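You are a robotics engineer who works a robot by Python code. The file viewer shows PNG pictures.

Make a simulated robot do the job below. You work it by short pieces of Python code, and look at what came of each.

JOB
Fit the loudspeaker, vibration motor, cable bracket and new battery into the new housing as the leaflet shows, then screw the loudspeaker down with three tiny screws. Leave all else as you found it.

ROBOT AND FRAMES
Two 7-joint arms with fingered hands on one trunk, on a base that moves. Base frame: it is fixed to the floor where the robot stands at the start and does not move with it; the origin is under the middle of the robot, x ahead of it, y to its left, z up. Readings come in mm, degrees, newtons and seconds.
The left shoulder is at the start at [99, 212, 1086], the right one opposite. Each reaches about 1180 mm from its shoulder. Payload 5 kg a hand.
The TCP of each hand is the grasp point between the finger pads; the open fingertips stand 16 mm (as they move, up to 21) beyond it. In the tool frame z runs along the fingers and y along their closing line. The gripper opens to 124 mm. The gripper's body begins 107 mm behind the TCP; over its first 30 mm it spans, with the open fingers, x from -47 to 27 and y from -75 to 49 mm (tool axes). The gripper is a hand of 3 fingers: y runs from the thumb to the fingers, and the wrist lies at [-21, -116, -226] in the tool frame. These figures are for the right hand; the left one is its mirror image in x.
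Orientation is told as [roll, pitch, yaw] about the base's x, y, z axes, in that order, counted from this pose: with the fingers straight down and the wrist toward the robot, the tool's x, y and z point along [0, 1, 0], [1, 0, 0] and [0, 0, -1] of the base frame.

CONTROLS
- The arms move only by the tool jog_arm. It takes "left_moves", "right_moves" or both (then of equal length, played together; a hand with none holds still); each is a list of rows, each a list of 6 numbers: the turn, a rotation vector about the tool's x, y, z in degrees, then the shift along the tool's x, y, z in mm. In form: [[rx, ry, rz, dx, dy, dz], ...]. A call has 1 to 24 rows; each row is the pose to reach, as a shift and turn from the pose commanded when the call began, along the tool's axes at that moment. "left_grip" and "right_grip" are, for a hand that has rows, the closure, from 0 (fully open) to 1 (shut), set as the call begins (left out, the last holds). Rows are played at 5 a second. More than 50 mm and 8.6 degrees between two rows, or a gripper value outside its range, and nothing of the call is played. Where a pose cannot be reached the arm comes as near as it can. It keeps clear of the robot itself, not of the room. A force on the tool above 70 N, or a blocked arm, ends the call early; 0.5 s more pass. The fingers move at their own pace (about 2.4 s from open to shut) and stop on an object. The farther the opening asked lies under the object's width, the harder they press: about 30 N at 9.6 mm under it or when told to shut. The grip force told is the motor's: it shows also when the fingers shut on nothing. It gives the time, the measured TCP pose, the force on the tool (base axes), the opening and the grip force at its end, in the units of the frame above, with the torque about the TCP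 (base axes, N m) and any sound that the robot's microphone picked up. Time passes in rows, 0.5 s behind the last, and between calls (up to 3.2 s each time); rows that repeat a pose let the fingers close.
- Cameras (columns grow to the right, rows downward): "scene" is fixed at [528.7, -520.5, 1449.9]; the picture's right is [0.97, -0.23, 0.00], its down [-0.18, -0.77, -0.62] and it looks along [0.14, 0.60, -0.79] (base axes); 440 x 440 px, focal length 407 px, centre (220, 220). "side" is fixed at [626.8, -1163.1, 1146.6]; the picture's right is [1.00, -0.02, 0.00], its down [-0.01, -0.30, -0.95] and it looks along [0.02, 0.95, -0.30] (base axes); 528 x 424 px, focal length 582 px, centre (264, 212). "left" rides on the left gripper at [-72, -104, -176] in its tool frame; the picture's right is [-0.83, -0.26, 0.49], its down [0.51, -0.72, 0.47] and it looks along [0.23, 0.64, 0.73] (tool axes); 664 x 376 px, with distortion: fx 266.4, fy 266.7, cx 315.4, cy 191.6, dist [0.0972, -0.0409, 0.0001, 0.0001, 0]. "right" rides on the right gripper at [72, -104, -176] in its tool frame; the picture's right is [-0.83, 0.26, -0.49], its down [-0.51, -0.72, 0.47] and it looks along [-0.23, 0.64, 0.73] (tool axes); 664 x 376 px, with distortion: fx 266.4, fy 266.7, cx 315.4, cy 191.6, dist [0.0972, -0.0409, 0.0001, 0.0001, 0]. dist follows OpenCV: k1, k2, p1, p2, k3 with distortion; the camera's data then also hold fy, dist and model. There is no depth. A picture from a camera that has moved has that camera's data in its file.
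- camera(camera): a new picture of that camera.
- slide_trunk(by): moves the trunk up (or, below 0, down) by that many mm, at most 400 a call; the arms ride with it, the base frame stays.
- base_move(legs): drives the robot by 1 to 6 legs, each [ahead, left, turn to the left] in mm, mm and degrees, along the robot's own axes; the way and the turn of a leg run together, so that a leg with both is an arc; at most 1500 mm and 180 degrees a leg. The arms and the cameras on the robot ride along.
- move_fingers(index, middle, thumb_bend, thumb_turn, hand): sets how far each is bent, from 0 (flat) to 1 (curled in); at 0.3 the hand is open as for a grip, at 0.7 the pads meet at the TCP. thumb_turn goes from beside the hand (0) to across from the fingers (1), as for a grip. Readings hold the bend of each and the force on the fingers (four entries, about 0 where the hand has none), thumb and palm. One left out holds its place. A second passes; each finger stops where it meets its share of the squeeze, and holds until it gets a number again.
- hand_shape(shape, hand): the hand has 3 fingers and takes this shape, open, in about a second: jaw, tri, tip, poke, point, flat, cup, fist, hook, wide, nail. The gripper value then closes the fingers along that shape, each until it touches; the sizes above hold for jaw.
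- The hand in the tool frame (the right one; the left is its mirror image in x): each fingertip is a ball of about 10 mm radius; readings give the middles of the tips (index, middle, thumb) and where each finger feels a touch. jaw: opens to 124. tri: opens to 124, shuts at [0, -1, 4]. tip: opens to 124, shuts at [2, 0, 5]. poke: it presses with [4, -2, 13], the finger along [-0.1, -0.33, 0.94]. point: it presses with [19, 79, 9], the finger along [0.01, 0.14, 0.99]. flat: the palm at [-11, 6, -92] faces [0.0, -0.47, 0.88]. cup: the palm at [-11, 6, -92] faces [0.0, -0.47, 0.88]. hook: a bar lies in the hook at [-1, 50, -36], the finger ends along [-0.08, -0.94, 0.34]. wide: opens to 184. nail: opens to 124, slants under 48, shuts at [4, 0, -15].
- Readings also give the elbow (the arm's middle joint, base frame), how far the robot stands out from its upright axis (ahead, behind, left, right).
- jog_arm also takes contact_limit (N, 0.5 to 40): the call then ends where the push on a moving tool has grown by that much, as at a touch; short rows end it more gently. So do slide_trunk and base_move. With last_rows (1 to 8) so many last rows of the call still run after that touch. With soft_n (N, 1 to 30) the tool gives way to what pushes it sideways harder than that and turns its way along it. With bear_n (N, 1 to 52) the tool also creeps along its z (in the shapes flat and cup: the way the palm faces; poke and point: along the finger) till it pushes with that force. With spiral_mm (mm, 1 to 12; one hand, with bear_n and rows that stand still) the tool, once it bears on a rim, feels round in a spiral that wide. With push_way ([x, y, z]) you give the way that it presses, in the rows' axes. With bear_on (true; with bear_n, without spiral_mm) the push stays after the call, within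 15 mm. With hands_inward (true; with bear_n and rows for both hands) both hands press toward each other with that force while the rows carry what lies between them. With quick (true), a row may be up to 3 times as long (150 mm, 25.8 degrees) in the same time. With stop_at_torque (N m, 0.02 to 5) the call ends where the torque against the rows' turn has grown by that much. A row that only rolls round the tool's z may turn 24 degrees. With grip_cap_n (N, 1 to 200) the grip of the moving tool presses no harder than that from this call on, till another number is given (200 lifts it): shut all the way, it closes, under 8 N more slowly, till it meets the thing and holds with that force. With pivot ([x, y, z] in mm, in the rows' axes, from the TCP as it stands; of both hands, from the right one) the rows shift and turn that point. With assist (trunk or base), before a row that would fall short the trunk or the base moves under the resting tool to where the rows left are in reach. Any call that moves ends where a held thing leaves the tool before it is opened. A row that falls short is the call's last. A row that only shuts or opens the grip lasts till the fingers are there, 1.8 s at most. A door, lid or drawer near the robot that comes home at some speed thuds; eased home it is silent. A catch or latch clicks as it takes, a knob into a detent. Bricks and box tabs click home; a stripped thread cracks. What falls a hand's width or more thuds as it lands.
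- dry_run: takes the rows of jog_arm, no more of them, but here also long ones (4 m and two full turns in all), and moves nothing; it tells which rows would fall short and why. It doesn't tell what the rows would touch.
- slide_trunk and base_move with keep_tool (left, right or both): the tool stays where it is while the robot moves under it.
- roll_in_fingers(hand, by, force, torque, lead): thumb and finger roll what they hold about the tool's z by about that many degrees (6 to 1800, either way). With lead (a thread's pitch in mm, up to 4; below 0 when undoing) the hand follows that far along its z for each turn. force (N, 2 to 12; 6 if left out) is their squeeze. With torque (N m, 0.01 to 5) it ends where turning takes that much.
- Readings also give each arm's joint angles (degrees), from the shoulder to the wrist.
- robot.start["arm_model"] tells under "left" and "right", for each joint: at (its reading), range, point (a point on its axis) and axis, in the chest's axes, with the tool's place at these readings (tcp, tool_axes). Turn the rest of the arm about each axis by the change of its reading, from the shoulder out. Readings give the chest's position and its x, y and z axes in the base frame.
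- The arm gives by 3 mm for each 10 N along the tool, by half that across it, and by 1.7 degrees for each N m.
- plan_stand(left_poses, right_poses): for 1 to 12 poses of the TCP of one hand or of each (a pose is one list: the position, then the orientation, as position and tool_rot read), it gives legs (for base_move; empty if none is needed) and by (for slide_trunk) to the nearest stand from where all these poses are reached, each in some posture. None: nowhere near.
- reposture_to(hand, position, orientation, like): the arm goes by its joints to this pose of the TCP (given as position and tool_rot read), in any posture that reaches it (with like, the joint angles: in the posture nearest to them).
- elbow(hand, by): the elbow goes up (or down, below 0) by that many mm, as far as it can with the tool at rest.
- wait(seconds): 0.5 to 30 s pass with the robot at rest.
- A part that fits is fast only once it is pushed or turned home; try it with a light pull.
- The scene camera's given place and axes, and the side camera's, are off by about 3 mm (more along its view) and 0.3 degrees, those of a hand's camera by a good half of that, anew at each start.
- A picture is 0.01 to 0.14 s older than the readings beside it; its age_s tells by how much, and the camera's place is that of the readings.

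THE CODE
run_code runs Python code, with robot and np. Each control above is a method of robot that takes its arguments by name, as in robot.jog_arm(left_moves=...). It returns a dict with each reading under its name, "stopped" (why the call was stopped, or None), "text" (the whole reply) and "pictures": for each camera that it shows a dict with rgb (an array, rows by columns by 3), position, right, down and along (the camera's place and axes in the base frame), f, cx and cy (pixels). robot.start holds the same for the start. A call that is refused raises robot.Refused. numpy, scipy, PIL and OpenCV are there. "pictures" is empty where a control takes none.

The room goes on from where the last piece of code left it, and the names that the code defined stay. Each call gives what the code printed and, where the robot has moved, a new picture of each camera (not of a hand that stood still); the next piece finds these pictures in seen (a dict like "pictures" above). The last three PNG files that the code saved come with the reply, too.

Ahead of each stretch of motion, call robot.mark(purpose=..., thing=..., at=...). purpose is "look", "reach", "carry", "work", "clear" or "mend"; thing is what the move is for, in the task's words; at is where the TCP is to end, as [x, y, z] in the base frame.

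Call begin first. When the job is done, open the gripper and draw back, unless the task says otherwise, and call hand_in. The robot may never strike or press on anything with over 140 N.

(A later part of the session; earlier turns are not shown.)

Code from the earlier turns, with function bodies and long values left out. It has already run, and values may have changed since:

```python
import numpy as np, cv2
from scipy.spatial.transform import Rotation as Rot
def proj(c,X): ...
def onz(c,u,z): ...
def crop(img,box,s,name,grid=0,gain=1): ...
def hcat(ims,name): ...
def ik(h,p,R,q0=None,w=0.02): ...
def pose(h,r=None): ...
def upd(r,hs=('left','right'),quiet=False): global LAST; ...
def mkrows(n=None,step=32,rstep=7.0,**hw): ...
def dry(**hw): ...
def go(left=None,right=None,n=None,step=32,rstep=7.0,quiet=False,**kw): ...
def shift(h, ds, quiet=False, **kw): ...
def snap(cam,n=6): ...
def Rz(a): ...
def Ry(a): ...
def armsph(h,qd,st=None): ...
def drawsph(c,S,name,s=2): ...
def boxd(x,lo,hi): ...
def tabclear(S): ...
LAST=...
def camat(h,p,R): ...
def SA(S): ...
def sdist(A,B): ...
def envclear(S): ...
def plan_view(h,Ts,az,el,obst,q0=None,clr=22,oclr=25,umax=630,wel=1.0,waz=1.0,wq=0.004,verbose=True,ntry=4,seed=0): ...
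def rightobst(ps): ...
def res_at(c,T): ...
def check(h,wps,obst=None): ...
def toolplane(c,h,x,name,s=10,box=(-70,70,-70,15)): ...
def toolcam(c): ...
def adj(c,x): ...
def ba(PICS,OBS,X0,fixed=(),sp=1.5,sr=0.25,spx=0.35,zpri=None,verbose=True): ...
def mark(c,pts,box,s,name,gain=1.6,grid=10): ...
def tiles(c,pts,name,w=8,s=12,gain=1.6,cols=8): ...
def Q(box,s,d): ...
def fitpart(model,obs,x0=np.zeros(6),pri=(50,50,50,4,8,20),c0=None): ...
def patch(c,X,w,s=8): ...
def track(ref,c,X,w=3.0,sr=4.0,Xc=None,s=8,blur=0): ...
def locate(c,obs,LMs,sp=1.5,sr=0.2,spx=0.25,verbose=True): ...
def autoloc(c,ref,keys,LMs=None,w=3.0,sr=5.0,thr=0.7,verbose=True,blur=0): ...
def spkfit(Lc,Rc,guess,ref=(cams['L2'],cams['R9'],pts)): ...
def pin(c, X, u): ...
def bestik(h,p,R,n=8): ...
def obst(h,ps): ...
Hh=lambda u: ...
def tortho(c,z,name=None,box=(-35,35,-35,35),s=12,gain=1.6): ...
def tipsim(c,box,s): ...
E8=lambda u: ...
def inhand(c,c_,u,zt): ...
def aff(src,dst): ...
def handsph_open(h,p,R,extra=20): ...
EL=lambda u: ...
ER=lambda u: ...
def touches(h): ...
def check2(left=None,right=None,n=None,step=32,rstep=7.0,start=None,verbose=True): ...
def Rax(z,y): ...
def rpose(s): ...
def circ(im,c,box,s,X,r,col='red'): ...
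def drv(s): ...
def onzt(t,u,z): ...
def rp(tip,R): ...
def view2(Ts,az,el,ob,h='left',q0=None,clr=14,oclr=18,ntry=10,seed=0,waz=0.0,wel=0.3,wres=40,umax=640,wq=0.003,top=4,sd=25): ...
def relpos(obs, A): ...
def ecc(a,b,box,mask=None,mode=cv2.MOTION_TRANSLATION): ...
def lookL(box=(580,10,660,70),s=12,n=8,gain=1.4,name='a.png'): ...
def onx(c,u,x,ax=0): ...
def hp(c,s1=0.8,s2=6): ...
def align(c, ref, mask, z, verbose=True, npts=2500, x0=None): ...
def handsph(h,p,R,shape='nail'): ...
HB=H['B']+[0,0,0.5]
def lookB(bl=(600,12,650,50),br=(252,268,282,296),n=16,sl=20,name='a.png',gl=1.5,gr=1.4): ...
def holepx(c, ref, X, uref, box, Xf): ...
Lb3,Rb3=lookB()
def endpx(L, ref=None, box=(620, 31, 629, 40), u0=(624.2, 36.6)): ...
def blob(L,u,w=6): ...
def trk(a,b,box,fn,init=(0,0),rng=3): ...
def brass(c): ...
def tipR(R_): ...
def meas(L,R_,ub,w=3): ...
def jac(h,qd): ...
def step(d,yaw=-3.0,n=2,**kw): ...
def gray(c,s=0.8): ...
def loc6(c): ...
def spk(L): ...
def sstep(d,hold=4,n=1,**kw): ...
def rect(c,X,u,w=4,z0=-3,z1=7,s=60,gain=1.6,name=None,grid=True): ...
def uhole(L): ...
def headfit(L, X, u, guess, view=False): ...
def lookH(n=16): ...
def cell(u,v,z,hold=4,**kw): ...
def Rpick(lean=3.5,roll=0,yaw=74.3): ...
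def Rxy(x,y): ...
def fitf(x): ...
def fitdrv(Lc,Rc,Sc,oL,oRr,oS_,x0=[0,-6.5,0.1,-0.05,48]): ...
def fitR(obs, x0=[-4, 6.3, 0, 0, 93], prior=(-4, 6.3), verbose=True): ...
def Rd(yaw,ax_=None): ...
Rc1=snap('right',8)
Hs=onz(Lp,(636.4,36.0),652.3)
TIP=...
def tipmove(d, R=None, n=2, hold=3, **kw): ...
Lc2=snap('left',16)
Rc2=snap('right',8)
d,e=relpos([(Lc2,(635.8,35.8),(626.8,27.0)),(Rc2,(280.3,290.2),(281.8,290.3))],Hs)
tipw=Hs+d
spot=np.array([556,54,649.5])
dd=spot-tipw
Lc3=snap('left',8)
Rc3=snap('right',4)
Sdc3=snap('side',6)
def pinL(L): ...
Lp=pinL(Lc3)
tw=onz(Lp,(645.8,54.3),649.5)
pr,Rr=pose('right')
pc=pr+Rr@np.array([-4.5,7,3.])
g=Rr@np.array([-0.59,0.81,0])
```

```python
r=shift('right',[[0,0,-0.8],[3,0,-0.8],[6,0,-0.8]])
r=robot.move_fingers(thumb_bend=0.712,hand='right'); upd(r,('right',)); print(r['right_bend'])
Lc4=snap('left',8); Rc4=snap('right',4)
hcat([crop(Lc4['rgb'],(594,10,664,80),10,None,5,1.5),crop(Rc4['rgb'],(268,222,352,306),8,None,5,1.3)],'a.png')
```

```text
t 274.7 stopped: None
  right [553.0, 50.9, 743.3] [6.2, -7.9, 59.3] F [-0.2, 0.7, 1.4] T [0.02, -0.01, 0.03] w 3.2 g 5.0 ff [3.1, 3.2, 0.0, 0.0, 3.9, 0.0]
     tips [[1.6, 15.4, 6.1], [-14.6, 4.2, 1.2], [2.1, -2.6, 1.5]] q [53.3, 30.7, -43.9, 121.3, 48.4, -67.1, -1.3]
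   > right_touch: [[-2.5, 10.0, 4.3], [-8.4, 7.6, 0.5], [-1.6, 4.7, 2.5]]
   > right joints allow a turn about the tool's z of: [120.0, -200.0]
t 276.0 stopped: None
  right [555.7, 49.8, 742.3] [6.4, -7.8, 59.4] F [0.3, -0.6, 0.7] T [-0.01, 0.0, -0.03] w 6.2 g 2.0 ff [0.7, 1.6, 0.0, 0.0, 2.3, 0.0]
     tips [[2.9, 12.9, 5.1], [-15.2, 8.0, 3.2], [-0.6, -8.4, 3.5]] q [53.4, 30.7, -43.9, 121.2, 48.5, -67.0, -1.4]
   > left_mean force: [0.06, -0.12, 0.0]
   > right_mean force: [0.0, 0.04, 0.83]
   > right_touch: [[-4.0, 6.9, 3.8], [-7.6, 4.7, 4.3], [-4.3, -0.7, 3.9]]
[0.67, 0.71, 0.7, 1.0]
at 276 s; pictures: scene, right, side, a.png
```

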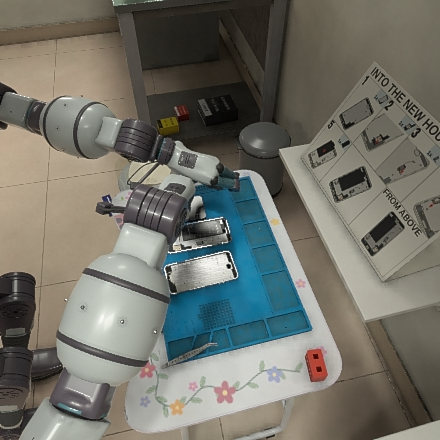

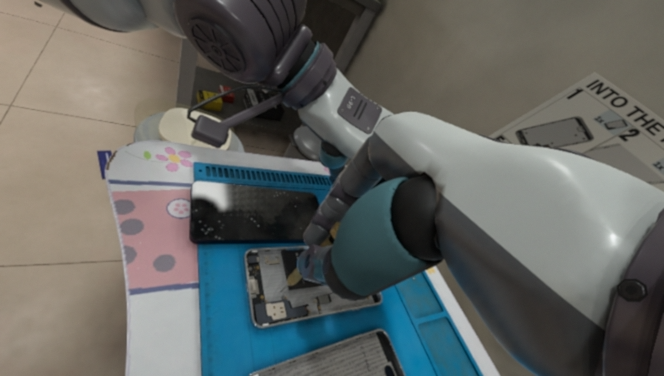

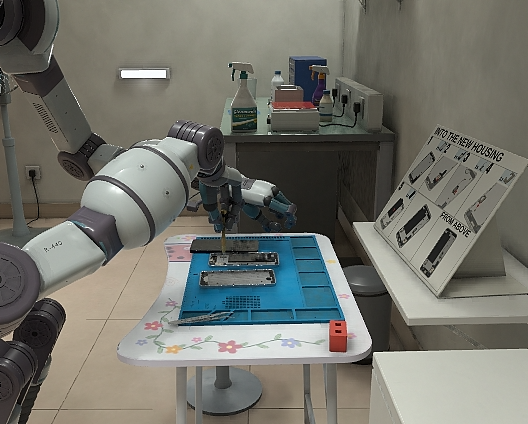

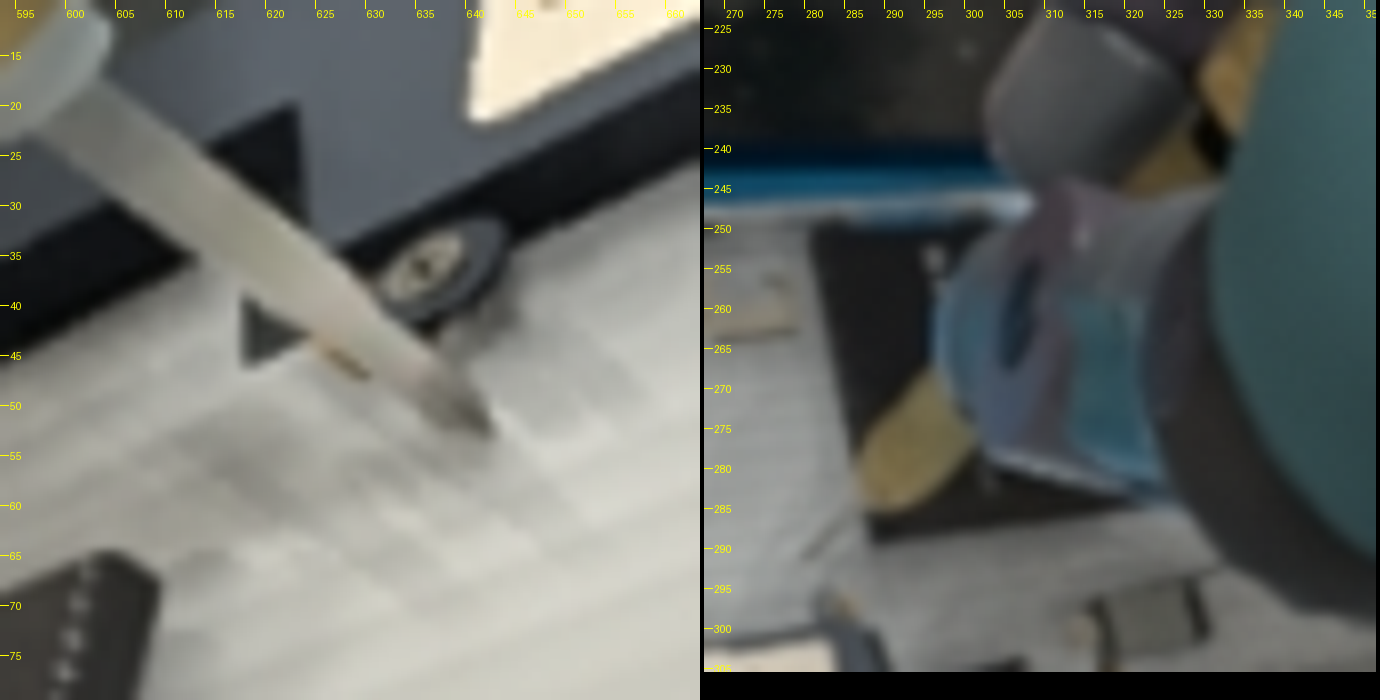

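```python
r=robot.move_fingers(thumb_bend=0.69,hand='right'); upd(r,('right',)); print(r['right_bend'])
Lc5=snap('left',4); Rc5=snap('right',4)
hcat([crop(Lc5['rgb'],(594,10,664,80),10,None,5,1.5),crop(Rc5['rgb'],(268,222,352,306),8,None,5,1.3)],'a.png')
```

```text
t 277.3 stopped: None
  right [555.7, 50.0, 742.5] [6.2, -7.8, 59.3] F [0.2, -0.7, 0.3] T [-0.03, 0.02, 0.03] w 9.4 g 1.0 ff [0.7, 0.0, 0.0, 0.1, 0.8, 0.0]
     tips [[2.9, 12.9, 5.1], [-16.1, 6.6, 3.3], [-0.5, -10.9, 3.7]] q [53.4, 30.7, -43.9, 121.2, 48.5, -67.0, -1.4]
   > left_mean force: [-0.07, 0.33, 0.21]
   > right_mean force: [-0.11, 0.08, 0.31]
   > right_touch: [[-0.2, 6.1, 3.7], -, [-0.8, -1.6, 4.4]]
[0.66, 0.71, 0.69, 1.0]
at 278 s; pictures: scene, side, a.png
```

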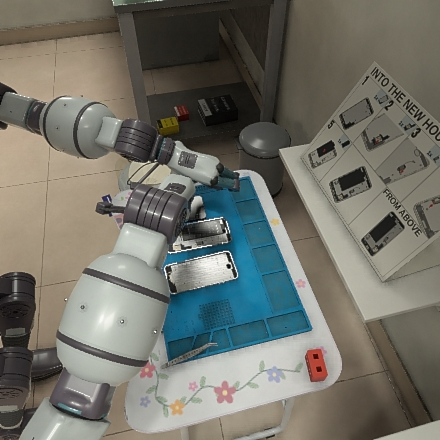

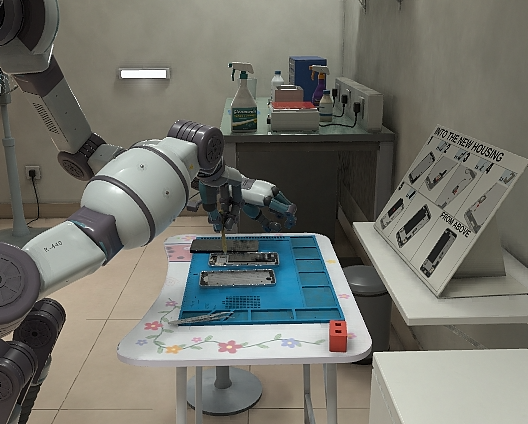

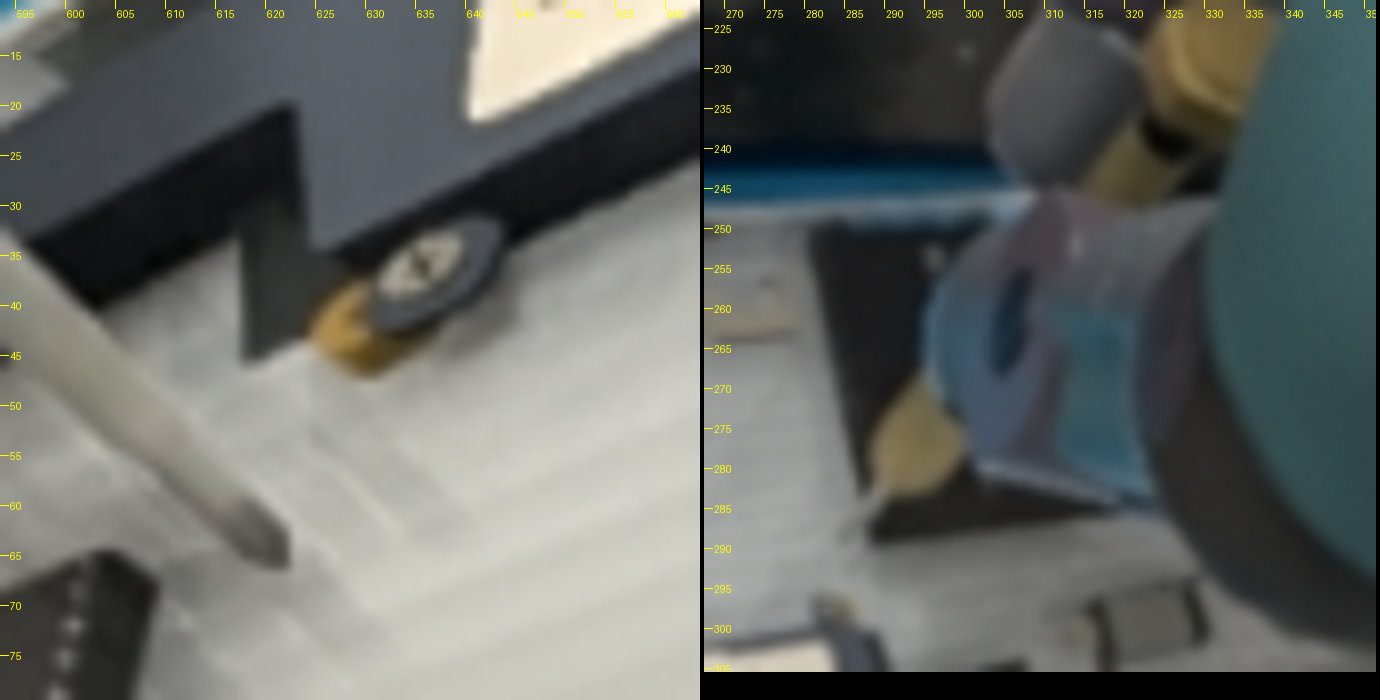

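```python
Lp=pinL(Lc5); tw=onz(Lp,(621.7,66),649.5); pr,Rr=pose('right'); pc=pr+Rr@np.array([-0.5,2.2,4.]); print(tw,pc)
g=Rr@np.array([-0.75,0.66,0]); g[2]=0; g/=np.linalg.norm(g)
want=tw+g*4.5; dxy=want-(pr+Rr@np.array([-4.5,3.5,4.])); dxy[2]=0; print(g,dxy)
r=shift('right',[dxy*k/5+[0,0,-2.6*k] for k in range(1,6)],contact_limit=3.5)
Lc6=snap('left',4); Rc6=snap('right',4)
hcat([crop(Lc6['rgb'],(584,10,664,80),10,None,5,1.5),crop(Rc6['rgb'],(268,202,352,306),7,None,5,1.3)],'a.png')
```

```text
[563.98  54.22 649.5 ] [557.15  52.31 738.81]
[0.98 0.19 0.  ] [7.14 3.64 0.  ]
t 279.0 stopped: None
  right [562.2, 54.8, 729.7] [6.3, -7.8, 59.3] F [0.2, -0.2, 0.6] T [0.01, -0.03, 0.02] w 7.2 g 1.1 ff [0.6, 0.6, 0.0, 0.0, 0.8, 0.0]
     tips [[2.7, 12.5, 5.7], [-16.1, 6.6, 3.3], [0.8, -9.8, 2.9]] q [53.3, 30.1, -44.4, 119.2, 48.3, -65.9, -2.5]
   > right_touch: [[-1.8, 5.7, 4.1], [-6.6, 4.9, 3.7], [-2.9, 0.4, 4.1]]
   > right joints allow a turn about the tool's z of: [130.0, -200.0]
at 279 s; pictures: scene, right, side, a.png
```

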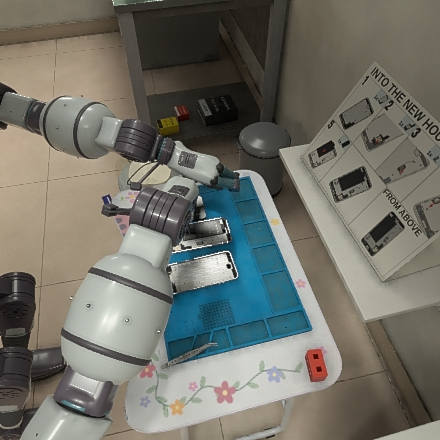

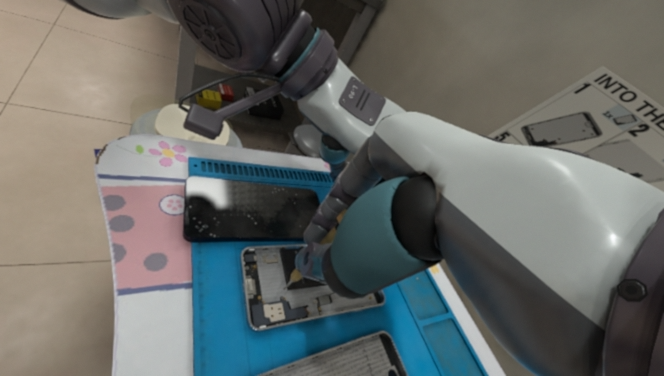

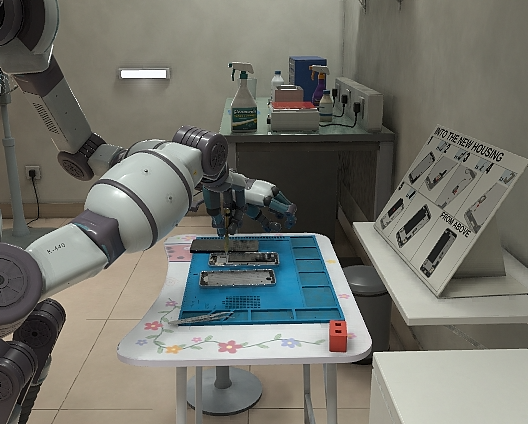

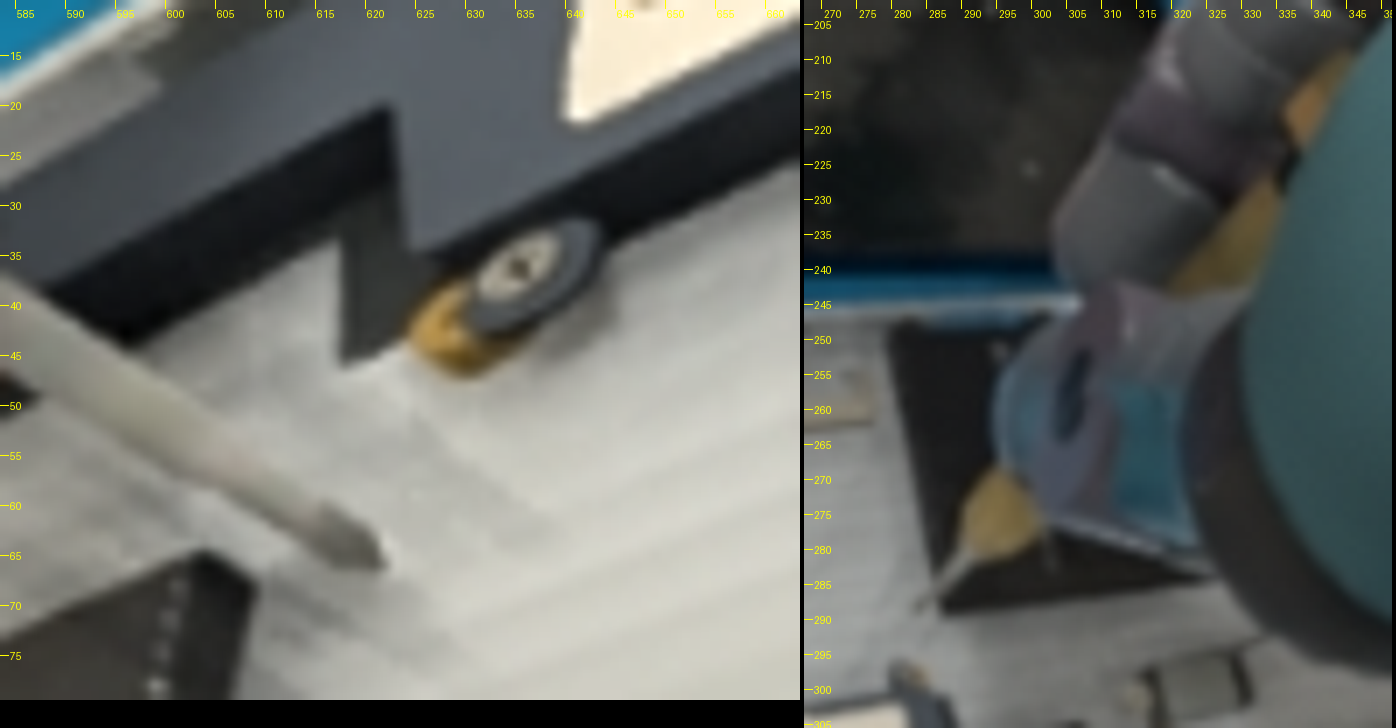

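```python
r=shift('right',[[-0.3*k,0,-5*k] for k in range(1,6)]+[[-1.5,0,-25]],contact_limit=7)
Lc7=snap('left',4); Rc7=snap('right',4); Sdc7=snap('side',4)
hcat([crop(Lc7['rgb'],(504,0,664,100),5,None,10,1.5),crop(Rc7['rgb'],(268,182,372,306),5,None,10,1.3)],'a.png')
hcat([crop(Sdc7['rgb'],(195,195,255,270),10,None,5,1.4)],'b.png')
```

```text
t 280.8 stopped: stopped in row 6 (right hand): the held thing left the tool; the commanded pose is now the measured one
  right [560.7, 54.4, 704.8] [6.2, -7.8, 59.4] F [0.7, 0.2, -0.7] T [0.0, 0.01, 0.01] w 10.7 g 1.7 ff [1.5, 0.1, 0.0, 0.0, 1.3, 0.0]
     tips [[2.7, 12.5, 5.7], [-15.0, 7.0, 1.6], [-0.2, -11.4, 3.7]] q [51.7, 30.2, -45.1, 117.6, 47.5, -63.4, -4.1]
   > right_touch: [[-1.2, 7.2, 3.8], -, [-1.1, -3.4, 3.7]]
   > right joints allow a turn about the tool's z of: [130.0, -200.0]
   > stopped in row 6 (right hand): the held thing left the tool; the commanded pose is now the measured one
at 281 s; pictures: scene, right, side, a.png, b.png
```

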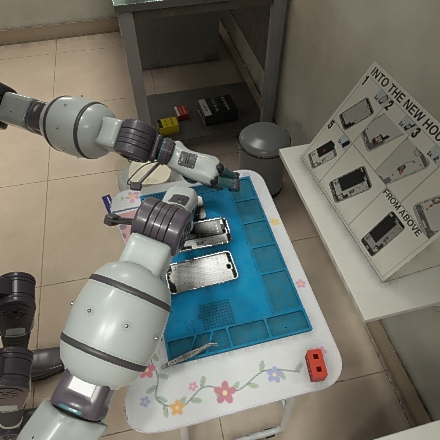

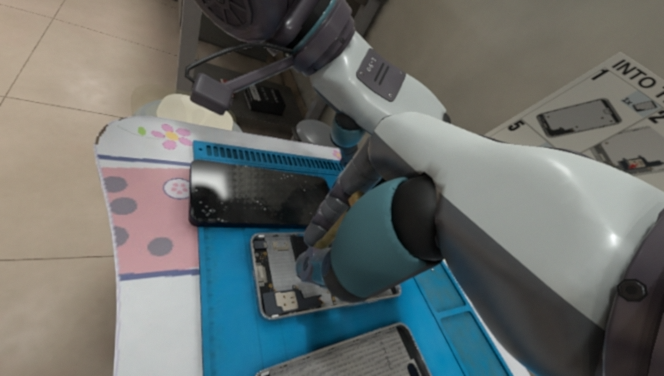

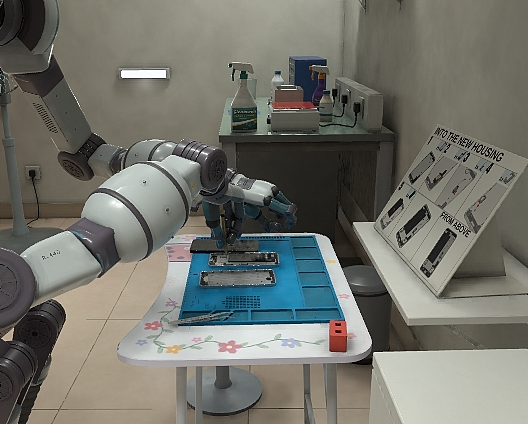

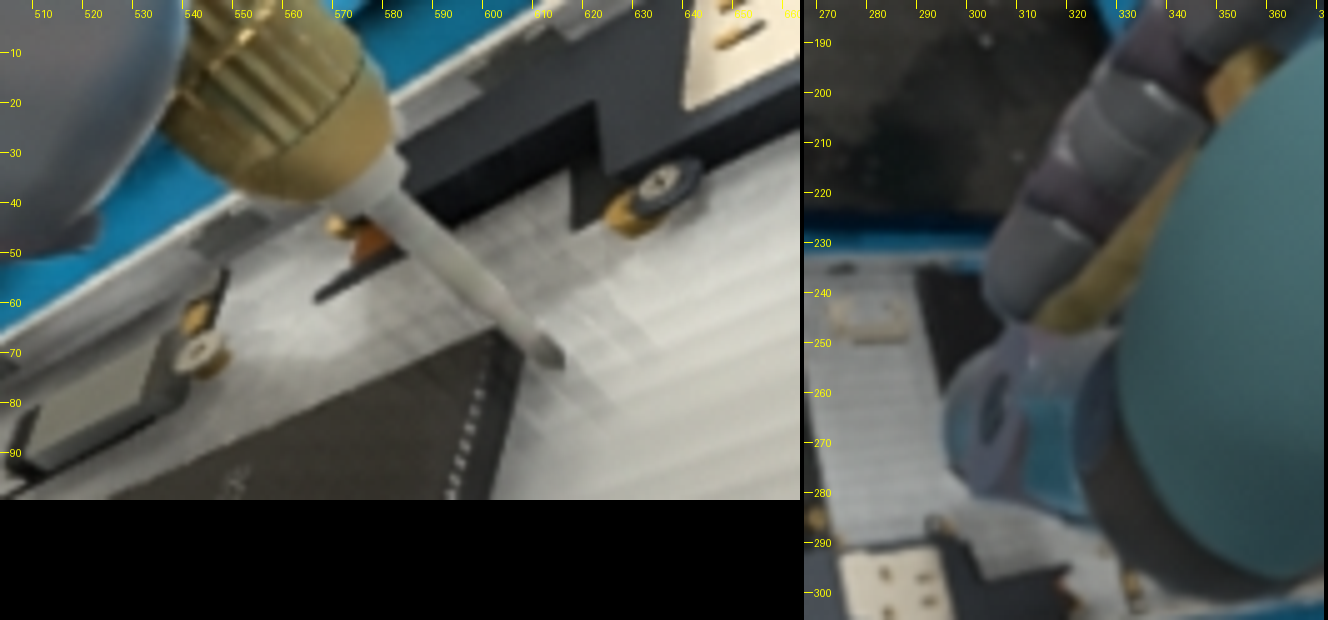

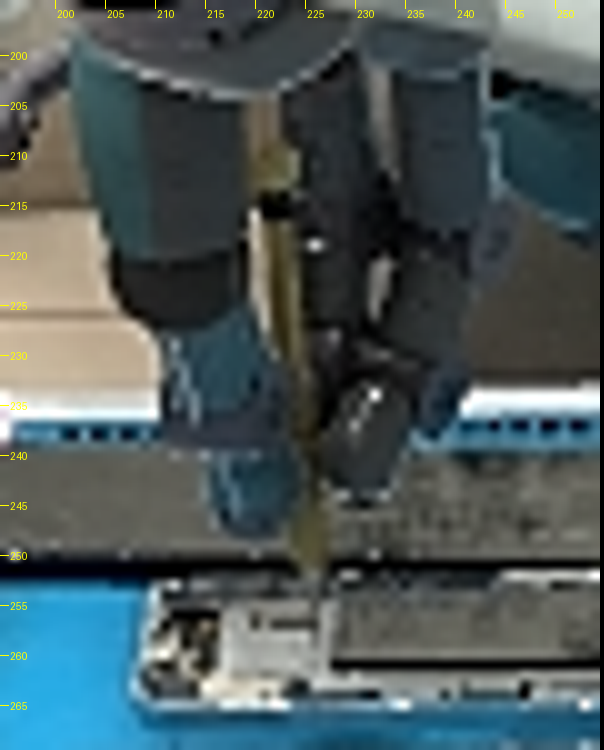

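```python
r=robot.move_fingers(thumb_bend=0.73,hand='right'); upd(r,('right',)); print(r['right_bend'])
Lc8=snap('left',4); Rc8=snap('right',4); Sdc8=snap('side',4)
hcat([crop(Lc8['rgb'],(504,0,664,100),5,None,10,1.5),crop(Rc8['rgb'],(268,182,372,306),5,None,10,1.3)],'a.png')
hcat([crop(Sdc8['rgb'],(195,195,255,270),10,None,5,1.4)],'b.png')
```

```text
t 281.7 stopped: None
  right [560.7, 54.4, 705.0] [6.2, -7.9, 59.4] F [1.1, -0.3, -0.5] T [-0.01, -0.03, -0.02] w 8.7 g 5.6 ff [4.3, 1.8, 0.0, 0.0, 4.8, 0.1]
     tips [[2.2, 17.2, 6.8], [-15.0, 5.1, 2.3], [0.5, -5.8, 2.2]] q [51.8, 30.2, -45.1, 117.6, 47.5, -63.4, -4.0]
   > left_mean force: [-0.03, -0.1, 0.17]
   > right_mean force: [-0.09, 0.19, -0.02]
   > right_touch: [[-1.3, 9.9, 4.9], [-6.8, 5.9, 3.5], [-0.3, 2.2, 2.3]]
[0.63, 0.71, 0.72, 1.0]
at 282 s; pictures: scene, side, a.png, b.png
```

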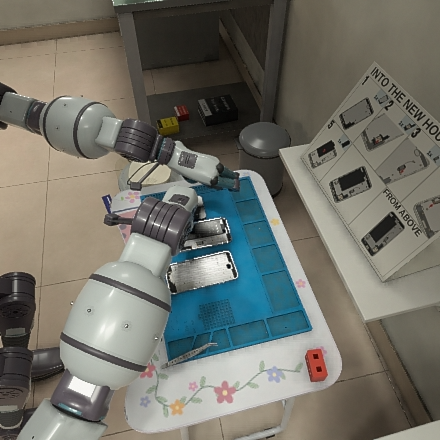

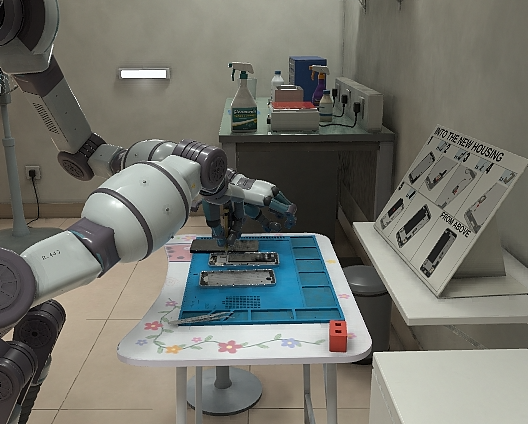

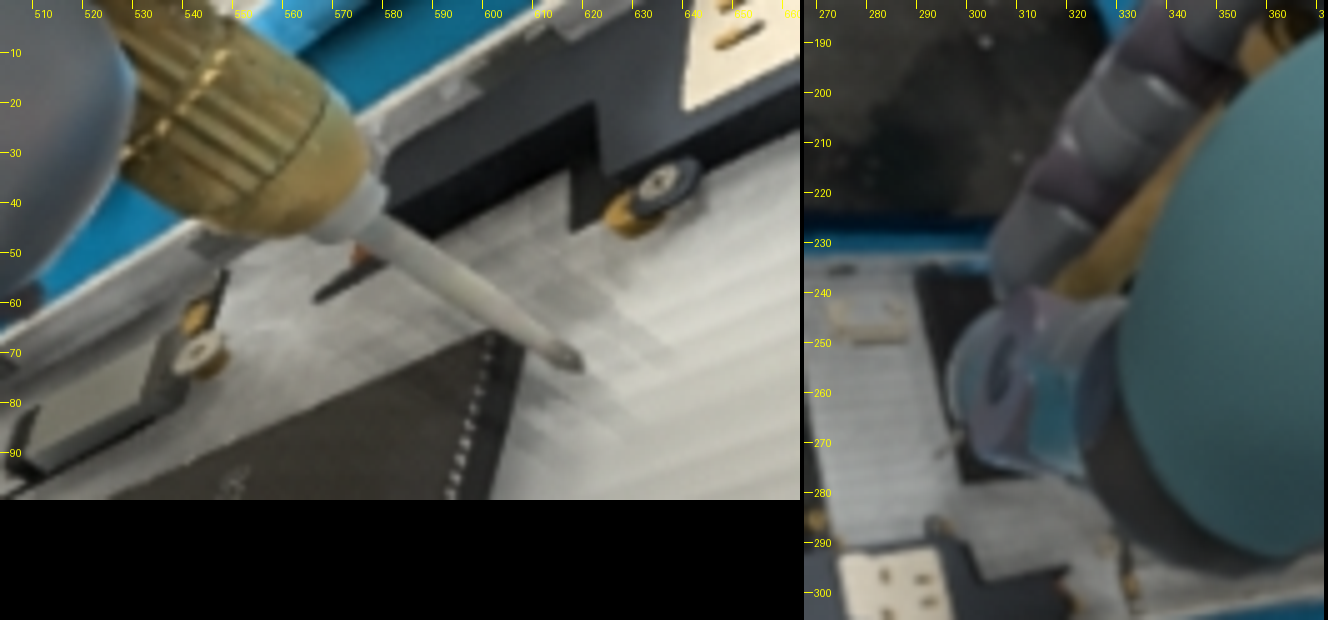

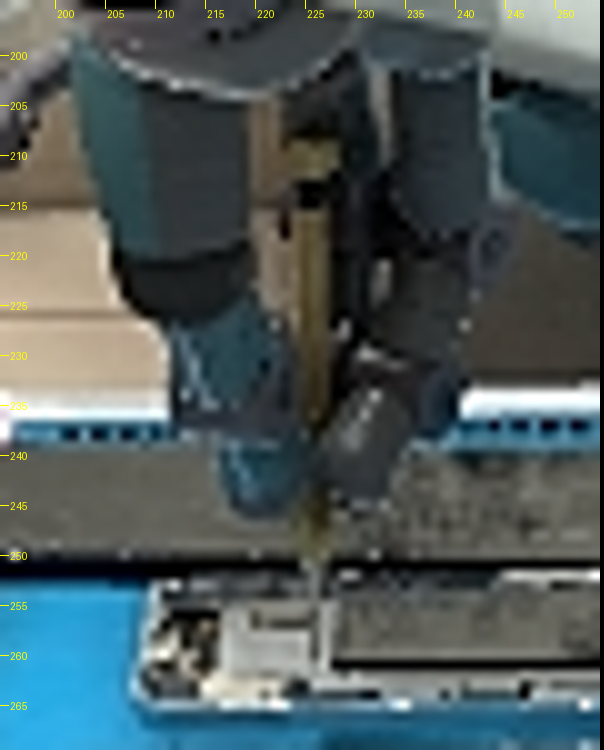

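```python
r=robot.move_fingers(middle=0.698,hand='right'); upd(r,('right',)); print(r['right_bend'])
Lp=pinL(Lc8); tw=onz(Lp,(619.6,73),649.7); print(tw)
robot.mark(purpose='mend',thing='first tiny screw, lying in the shifted lug',at=[557,46,712])
r=shift('right',[[0,0,3],[-1.5,-3,7],[-3.5,-8,7],[-3.5,-8,7],[-3.5,-8,7]])
Lc9=snap('left',12); Rc9=snap('right',6); Sdc9=snap('side',6)
hcat([crop(Lc9['rgb'],(554,0,664,70),8,None,10,1.5),crop(Rc9['rgb'],(278,252,318,302),11,None,5,1.3)],'a.png')
hcat([crop(Sdc9['rgb'],(195,195,255,270),10,None,5,1.4)],'b.png')
```

```text
t 282.8 stopped: None
  right [560.7, 54.4, 705.0] [6.3, -7.9, 59.4] F [0.3, -0.5, -0.1] T [-0.01, 0.0, 0.0] w 7.3 g 7.1 ff [5.8, 1.9, 0.0, 0.0, 6.2, 0.0]
     tips [[2.0, 19.2, 7.1], [-15.2, 13.4, 7.8], [0.6, -2.4, 1.8]] q [51.8, 30.2, -45.1, 117.6, 47.5, -63.4, -4.0]
   > left_mean force: [0.09, 0.18, -0.08]
   > right_mean force: [-0.06, -0.39, 0.1]
   > right_touch: [[-1.4, 13.3, 5.2], [-6.9, 11.2, 5.8], [-2.6, 5.1, 3.4]]
[0.61, 0.66, 0.73, 1.0]
[563.87  57.42 649.7 ]
t 284.1 stopped: None
  right [556.4, 46.8, 713.2] [6.3, -7.9, 59.4] F [0.3, 0.1, -0.8] T [0.04, -0.01, -0.02] w 7.3 g 7.6 ff [5.8, 1.9, 0.1, 0.0, 6.3, 0.1]
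     tips [[2.0, 19.2, 7.1], [-15.2, 13.4, 7.8], [0.6, -2.4, 1.8]] q [51.7, 31.2, -44.5, 118.8, 48.2, -63.9, -3.7]
   > left_mean force: [-0.05, 0.12, -0.32]
   > right_mean force: [-0.26, -0.2, -0.26]
   > right_touch: [[-1.1, 12.9, 5.0], [-7.9, 11.0, 6.5], [-2.5, 5.9, 3.5]]
   > right joints allow a turn about the tool's z of: [130.0, -200.0]
at 284 s; pictures: scene, right, side, a.png, b.png
```

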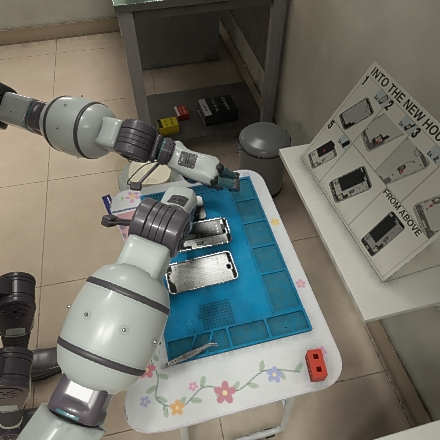

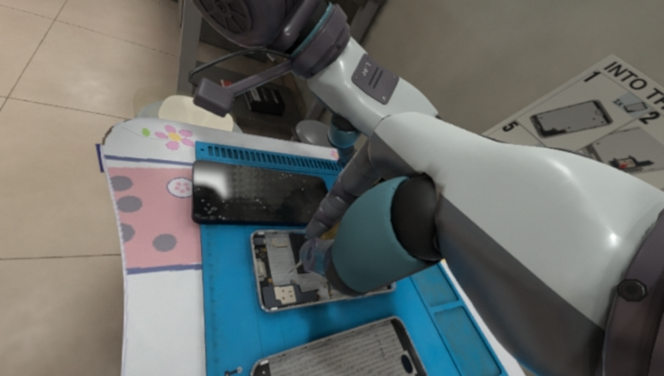

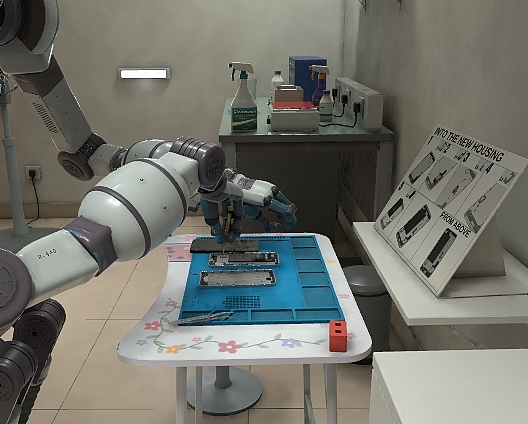

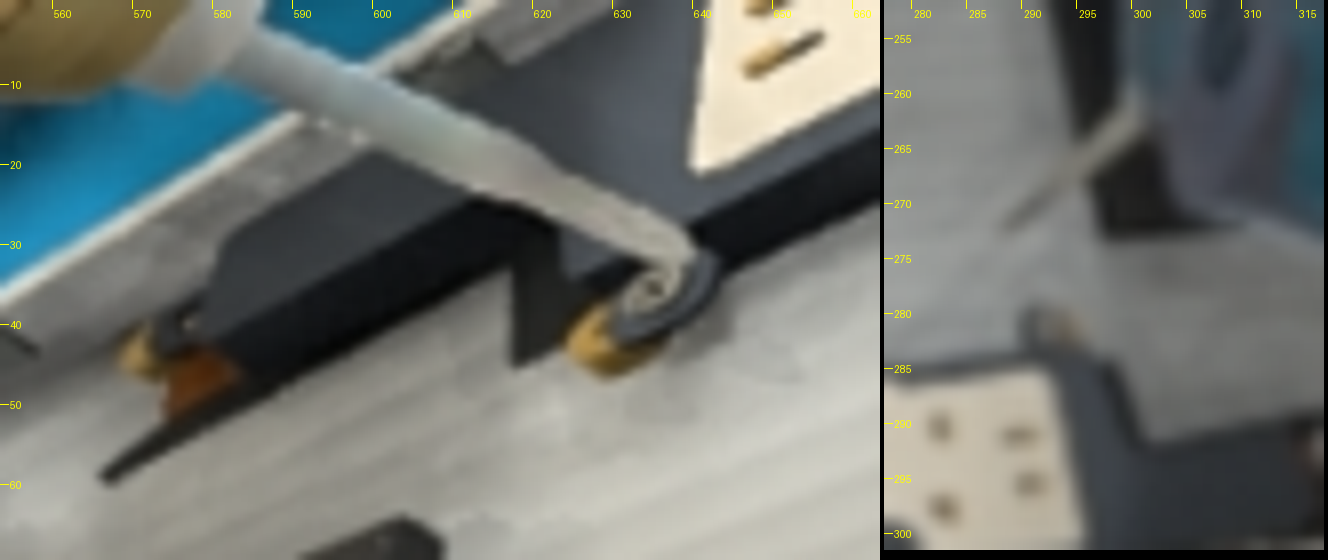

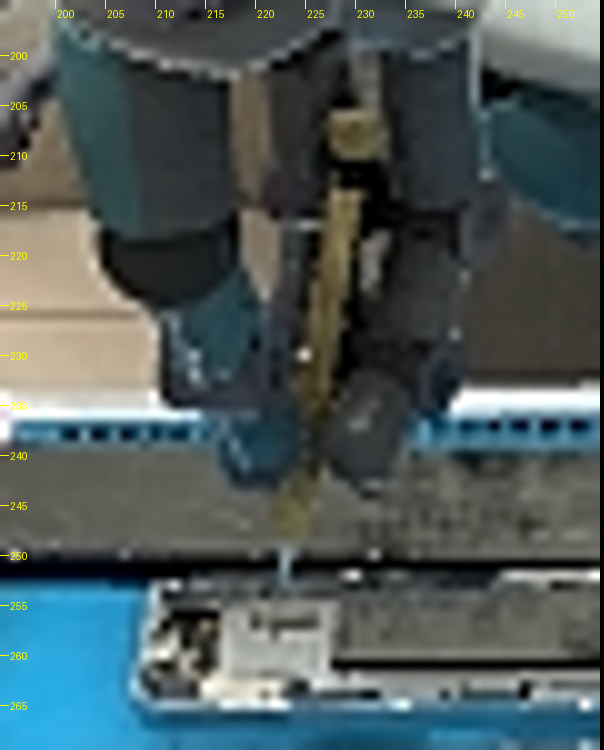

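```python
Lp=pinL(Lc9); Hs=onz(Lp,(635.0,35.5),652.3); print(Hs)
d,e=relpos([(Lc9,(635.0,35.5),(640.0,31.6)),(Rc9,(292.0,281.2),(288.2,272.2))],Hs); print('tip rel head',d,e)
pr,Rr=pose('right'); print('tip in tool by reading',Rr.T@(Hs+d-pr))
oL=np.array([635,35.5])-proj(Lc9,Hs); oR=np.array([292,281.2])-proj(Rc9,Hs); print(oL,oR)
TIP,AX=fitR([(Rc9,[(None,(299.5,261.8),.5),(0,(288.2,272.2),.6)],(-1.4,1.8),.8),(Lc9,[(0,(640,31.6),.4),(None,(585,6.7),.4)],oL,3),(Sdc9,[(None,(223,251),.3),(None,(226.6,230),.3),(121,(229.8,208),.4)],(-0.9,1.35),.4)],x0=[-4,9,.1,-.2,53],prior=(-3.5,9.2))
print(Rr@AX)
```

```text
[559.72  45.41 652.3 ]
tip rel head [-5.09  6.5   5.91] [array([-1.16,  0.29]), array([-0.28,  0.11])]
tip in tool by reading [-1.92 -4.09 55.07]
[-0.12 -0.22] [-0.03  2.27]
[-4.12  9.44  0.02 -0.27 53.48 -0.81  1.62  3.05 -0.64 -0.39  1.36] [-0.8  0.3  0.7 -0.2  0.3 -0.3  0.4  1.1 -0.1 -0.1 -0.   0.   1.3  0.   0.4  0.9  0.3  0.2] tip [-3.   -4.34 55.17] axis [ 0.02 -0.26  0.97]
[-0.17 -0.04 -0.98]
at 284 s; pictures: none, as the robot has not moved
```

```python
DRV=False
def yawscan(X,Lpose=None,y0=60):
    pl,Rl=Lpose or pose('left'); ql,_=ik('left',pl,Rl,np.array(LAST['left_joint angles'])); SL=armsph('left',ql)+handsph('left',pl,Rl)
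    for sg in (1,-1):
        qv=np.array(LAST['right_joint angles']); out=[]
        for yaw in np.arange(y0,y0+sg*196,sg*15):
            R=Rd(yaw); p=X-R@TIP; qv,e=ik('right',p,R,qv)
            SR=armsph('right',qv)+handsph('right',p,R); D=sdist(SL,SR); i,j=np.unravel_index(D.argmin(),D.shape)
            print(yaw,round(e),round(D.min()),(int(i),int(j)),round(envclear(SR).min()),qv.round())
yawscan(HB)
```

```text
60 0 46 (13, 16) 46 [ 46.  34. -44. 122.  41. -54.  -7.]
75 0 49 (13, 16) 46 [ 52.  35. -46. 117.  60. -55. -26.]
90 0 54 (13, 16) 46 [ 56.  34. -46. 111.  76. -61. -45.]
105 0 57 (25, 16) 46 [ 61.  32. -48. 104.  87. -71. -60.]
120 0 57 (25, 16) 46 [ 66.  28. -50.  97.  93. -81. -72.]
135 0 61 (25, 16) 46 [ 70.  24. -53.  91.  97. -92. -83.]
150 0 60 (14, 13) 46 [  75.   20.  -57.   84.   98. -102.  -93.]
165 0 46 (14, 13) 46 [  78.   16.  -61.   79.   98. -111. -103.]
180 0 33 (14, 13) 46 [  85.   14.  -72.   75.  102. -114. -114.]
195 0 15 (14, 12) 46 [  94.   11.  -87.   73.  107. -114. -126.]
210 0 3 (14, 12) 46 [ 101.    7.  -99.   73.  108. -114. -138.]
225 0 -1 (13, 12) 46 [ 106.    3. -107.   75.  107. -114. -149.]
240 0 -8 (12, 12) 46 [ 109.    0. -113.   78.  102. -114. -159.]
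255 0 -14 (12, 12) 46 [ 111.   -1. -116.   83.   95. -114. -167.]
60 0 46 (13, 16) 46 [ 46.  34. -44. 122.  41. -54.  -7.]
45 0 46 (13, 16) 46 [ 38.  27. -39. 126.  21. -60.   6.]
30 0 49 (14, 16) 46 [ 32.  19. -37. 128.   3. -66.  16.]
15 0 52 (14, 16) 46 [ 28.  11. -37. 127. -15. -71.  24.]
0 0 58 (14, 16) 46 [ 25.   3. -38. 125. -32. -77.  33.]
-15 0 29 (9, 25) 46 [ 24.  -4. -39. 121. -46. -82.  42.]
-30 0 -14 (9, 25) 46 [ 25. -10. -39. 116. -58. -89.  52.]
-45 0 -40 (9, 25) 46 [ 27. -16. -38. 110. -67. -96.  61.]
-60 0 -24 (11, 25) 46 [  29.  -22.  -35.  103.  -74. -104.   70.]
-75 9 -30 (9, 9) 46 [  34.  -22.  -34.   97.  -74. -114.   80.]
-90 46 -35 (9, 9) 46 [  33.  -22.  -33.   97.  -74. -114.   90.]
-105 82 -32 (9, 9) 46 [  33.  -22.  -31.   98.  -72. -114.  100.]
-120 116 -19 (9, 9) 46 [  32.  -22.  -29.   99.  -68. -114.  112.]
-135 147 -1 (13, 12) 46 [  31.  -22.  -26.  101.  -60. -114.  126.]
at 284 s; pictures: none, as the robot has not moved
```

```python
TIP=np.array([-2.4,-4.2,55.1])
r=tipmove([5.09,-6.5,-2.9],Rd(60),n=3,hold=3)
def look2(n=12,box=(600,5,660,55)):
    L=snap('left',n); R_=snap('right',6)
    hcat([crop(L['rgb'],box,13,None,5,1.5),crop(R_['rgb'],(276,250,312,286),18,None,2,1.3)],'a.png'); return L,R_
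Lc10,Rc10=look2(); Sdc10=snap('side',6); hcat([crop(Sdc10['rgb'],(195,195,255,270),8,None,5,1.4)],'b.png')
```

```text
t 285.4 stopped: None
  right [551.7, 38.4, 709.6] [-1.1, -14.9, 60.3] F [1.0, -0.3, -0.3] T [0.02, 0.02, 0.0] w 7.3 g 6.6 ff [5.8, 1.9, 0.0, 0.0, 6.3, 0.1]
     tips [[2.0, 19.2, 7.1], [-15.2, 13.4, 7.8], [0.6, -2.4, 1.8]] q [46.1, 33.9, -43.6, 122.6, 41.1, -54.7, -6.7]
   > left_mean force: [0.12, -0.08, 0.03]
   > right_mean force: [0.37, 0.06, 0.23]
   > right_touch: [[-1.9, 12.7, 4.9], [-7.9, 11.0, 6.8], [-1.5, 5.0, 3.6]]
   > right joints allow a turn about the tool's z of: [80.0, -260.0]
at 285 s; pictures: scene, right, side, a.png, b.png
```

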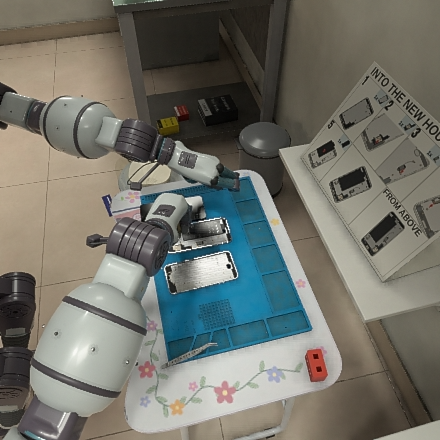

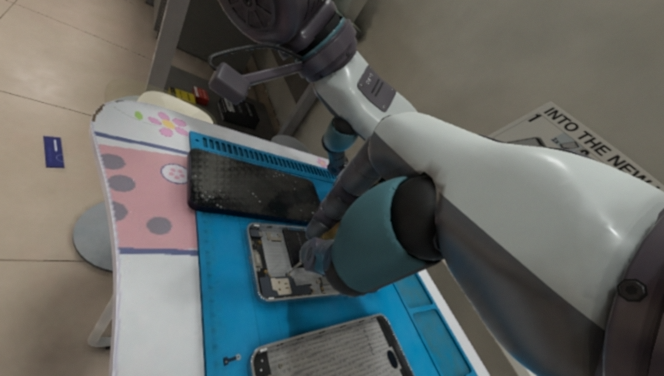

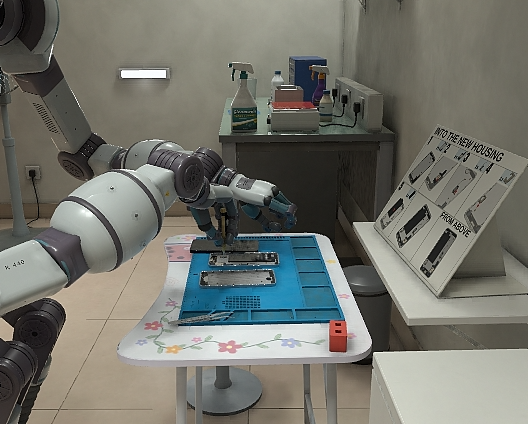

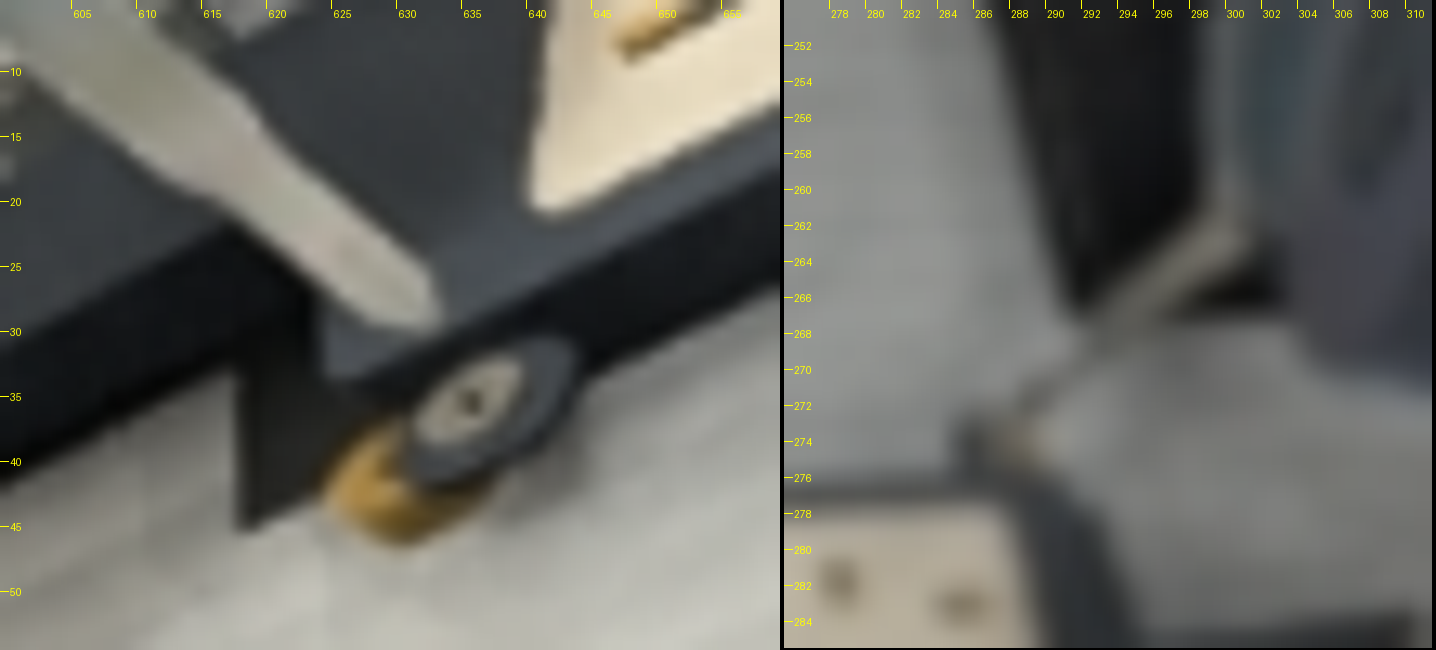

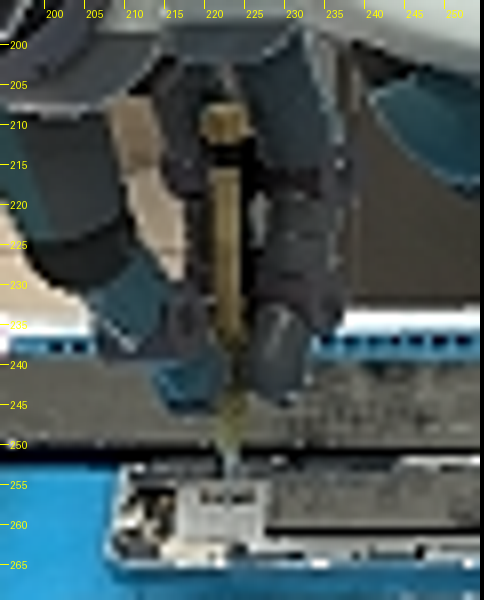

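```python
d,e=relpos([(Lc10,(635.4,35.4),(633.0,29.3)),(Rc10,(286.9,273.6),(288.2,272.2))],Hs); print('tip rel head',d,e)
Lp=pin(Lc10,Hs,(635.4,35.4))
for z in (2.5,3,3.5): print(z,(onz(Lp,(633,29.3),Hs[2]+z)-Hs).round(2))
r=sstep([-d[0],-d[1],-(d[2]-0.6)],hold=4,n=2)
Lc11,Rc11=look2()
```

```text
tip rel head [-0.65 -0.16  2.96] [array([-0.9,  0.1]), array([-0.23,  0.08])]
2.5 [-0.61 -0.57  2.5 ]
3 [-0.96  0.07  3.  ]
3.5 [-1.31  0.71  3.5 ]
t 286.7 stopped: None
  right [552.9, 38.1, 706.8] [-1.1, -14.9, 60.3] F [0.1, 0.3, 0.0] T [-0.01, 0.04, -0.01] w 7.3 g 7.7 ff [5.8, 2.0, 0.1, 0.0, 6.3, 0.1]
     tips [[2.0, 19.2, 7.1], [-15.2, 13.4, 7.8], [0.6, -2.4, 1.8]] q [46.1, 33.9, -43.7, 122.3, 41.2, -54.4, -6.9]
   > left_mean force: [0.07, -0.35, 0.03]
   > right_mean force: [0.07, 0.09, 0.13]
   > right_touch: [[-1.8, 13.1, 5.7], [-7.6, 10.8, 6.1], [-2.2, 5.5, 3.3]]
   > right joints allow a turn about the tool's z of: [80.0, -260.0]
at 288 s; pictures: scene, side, a.png
```

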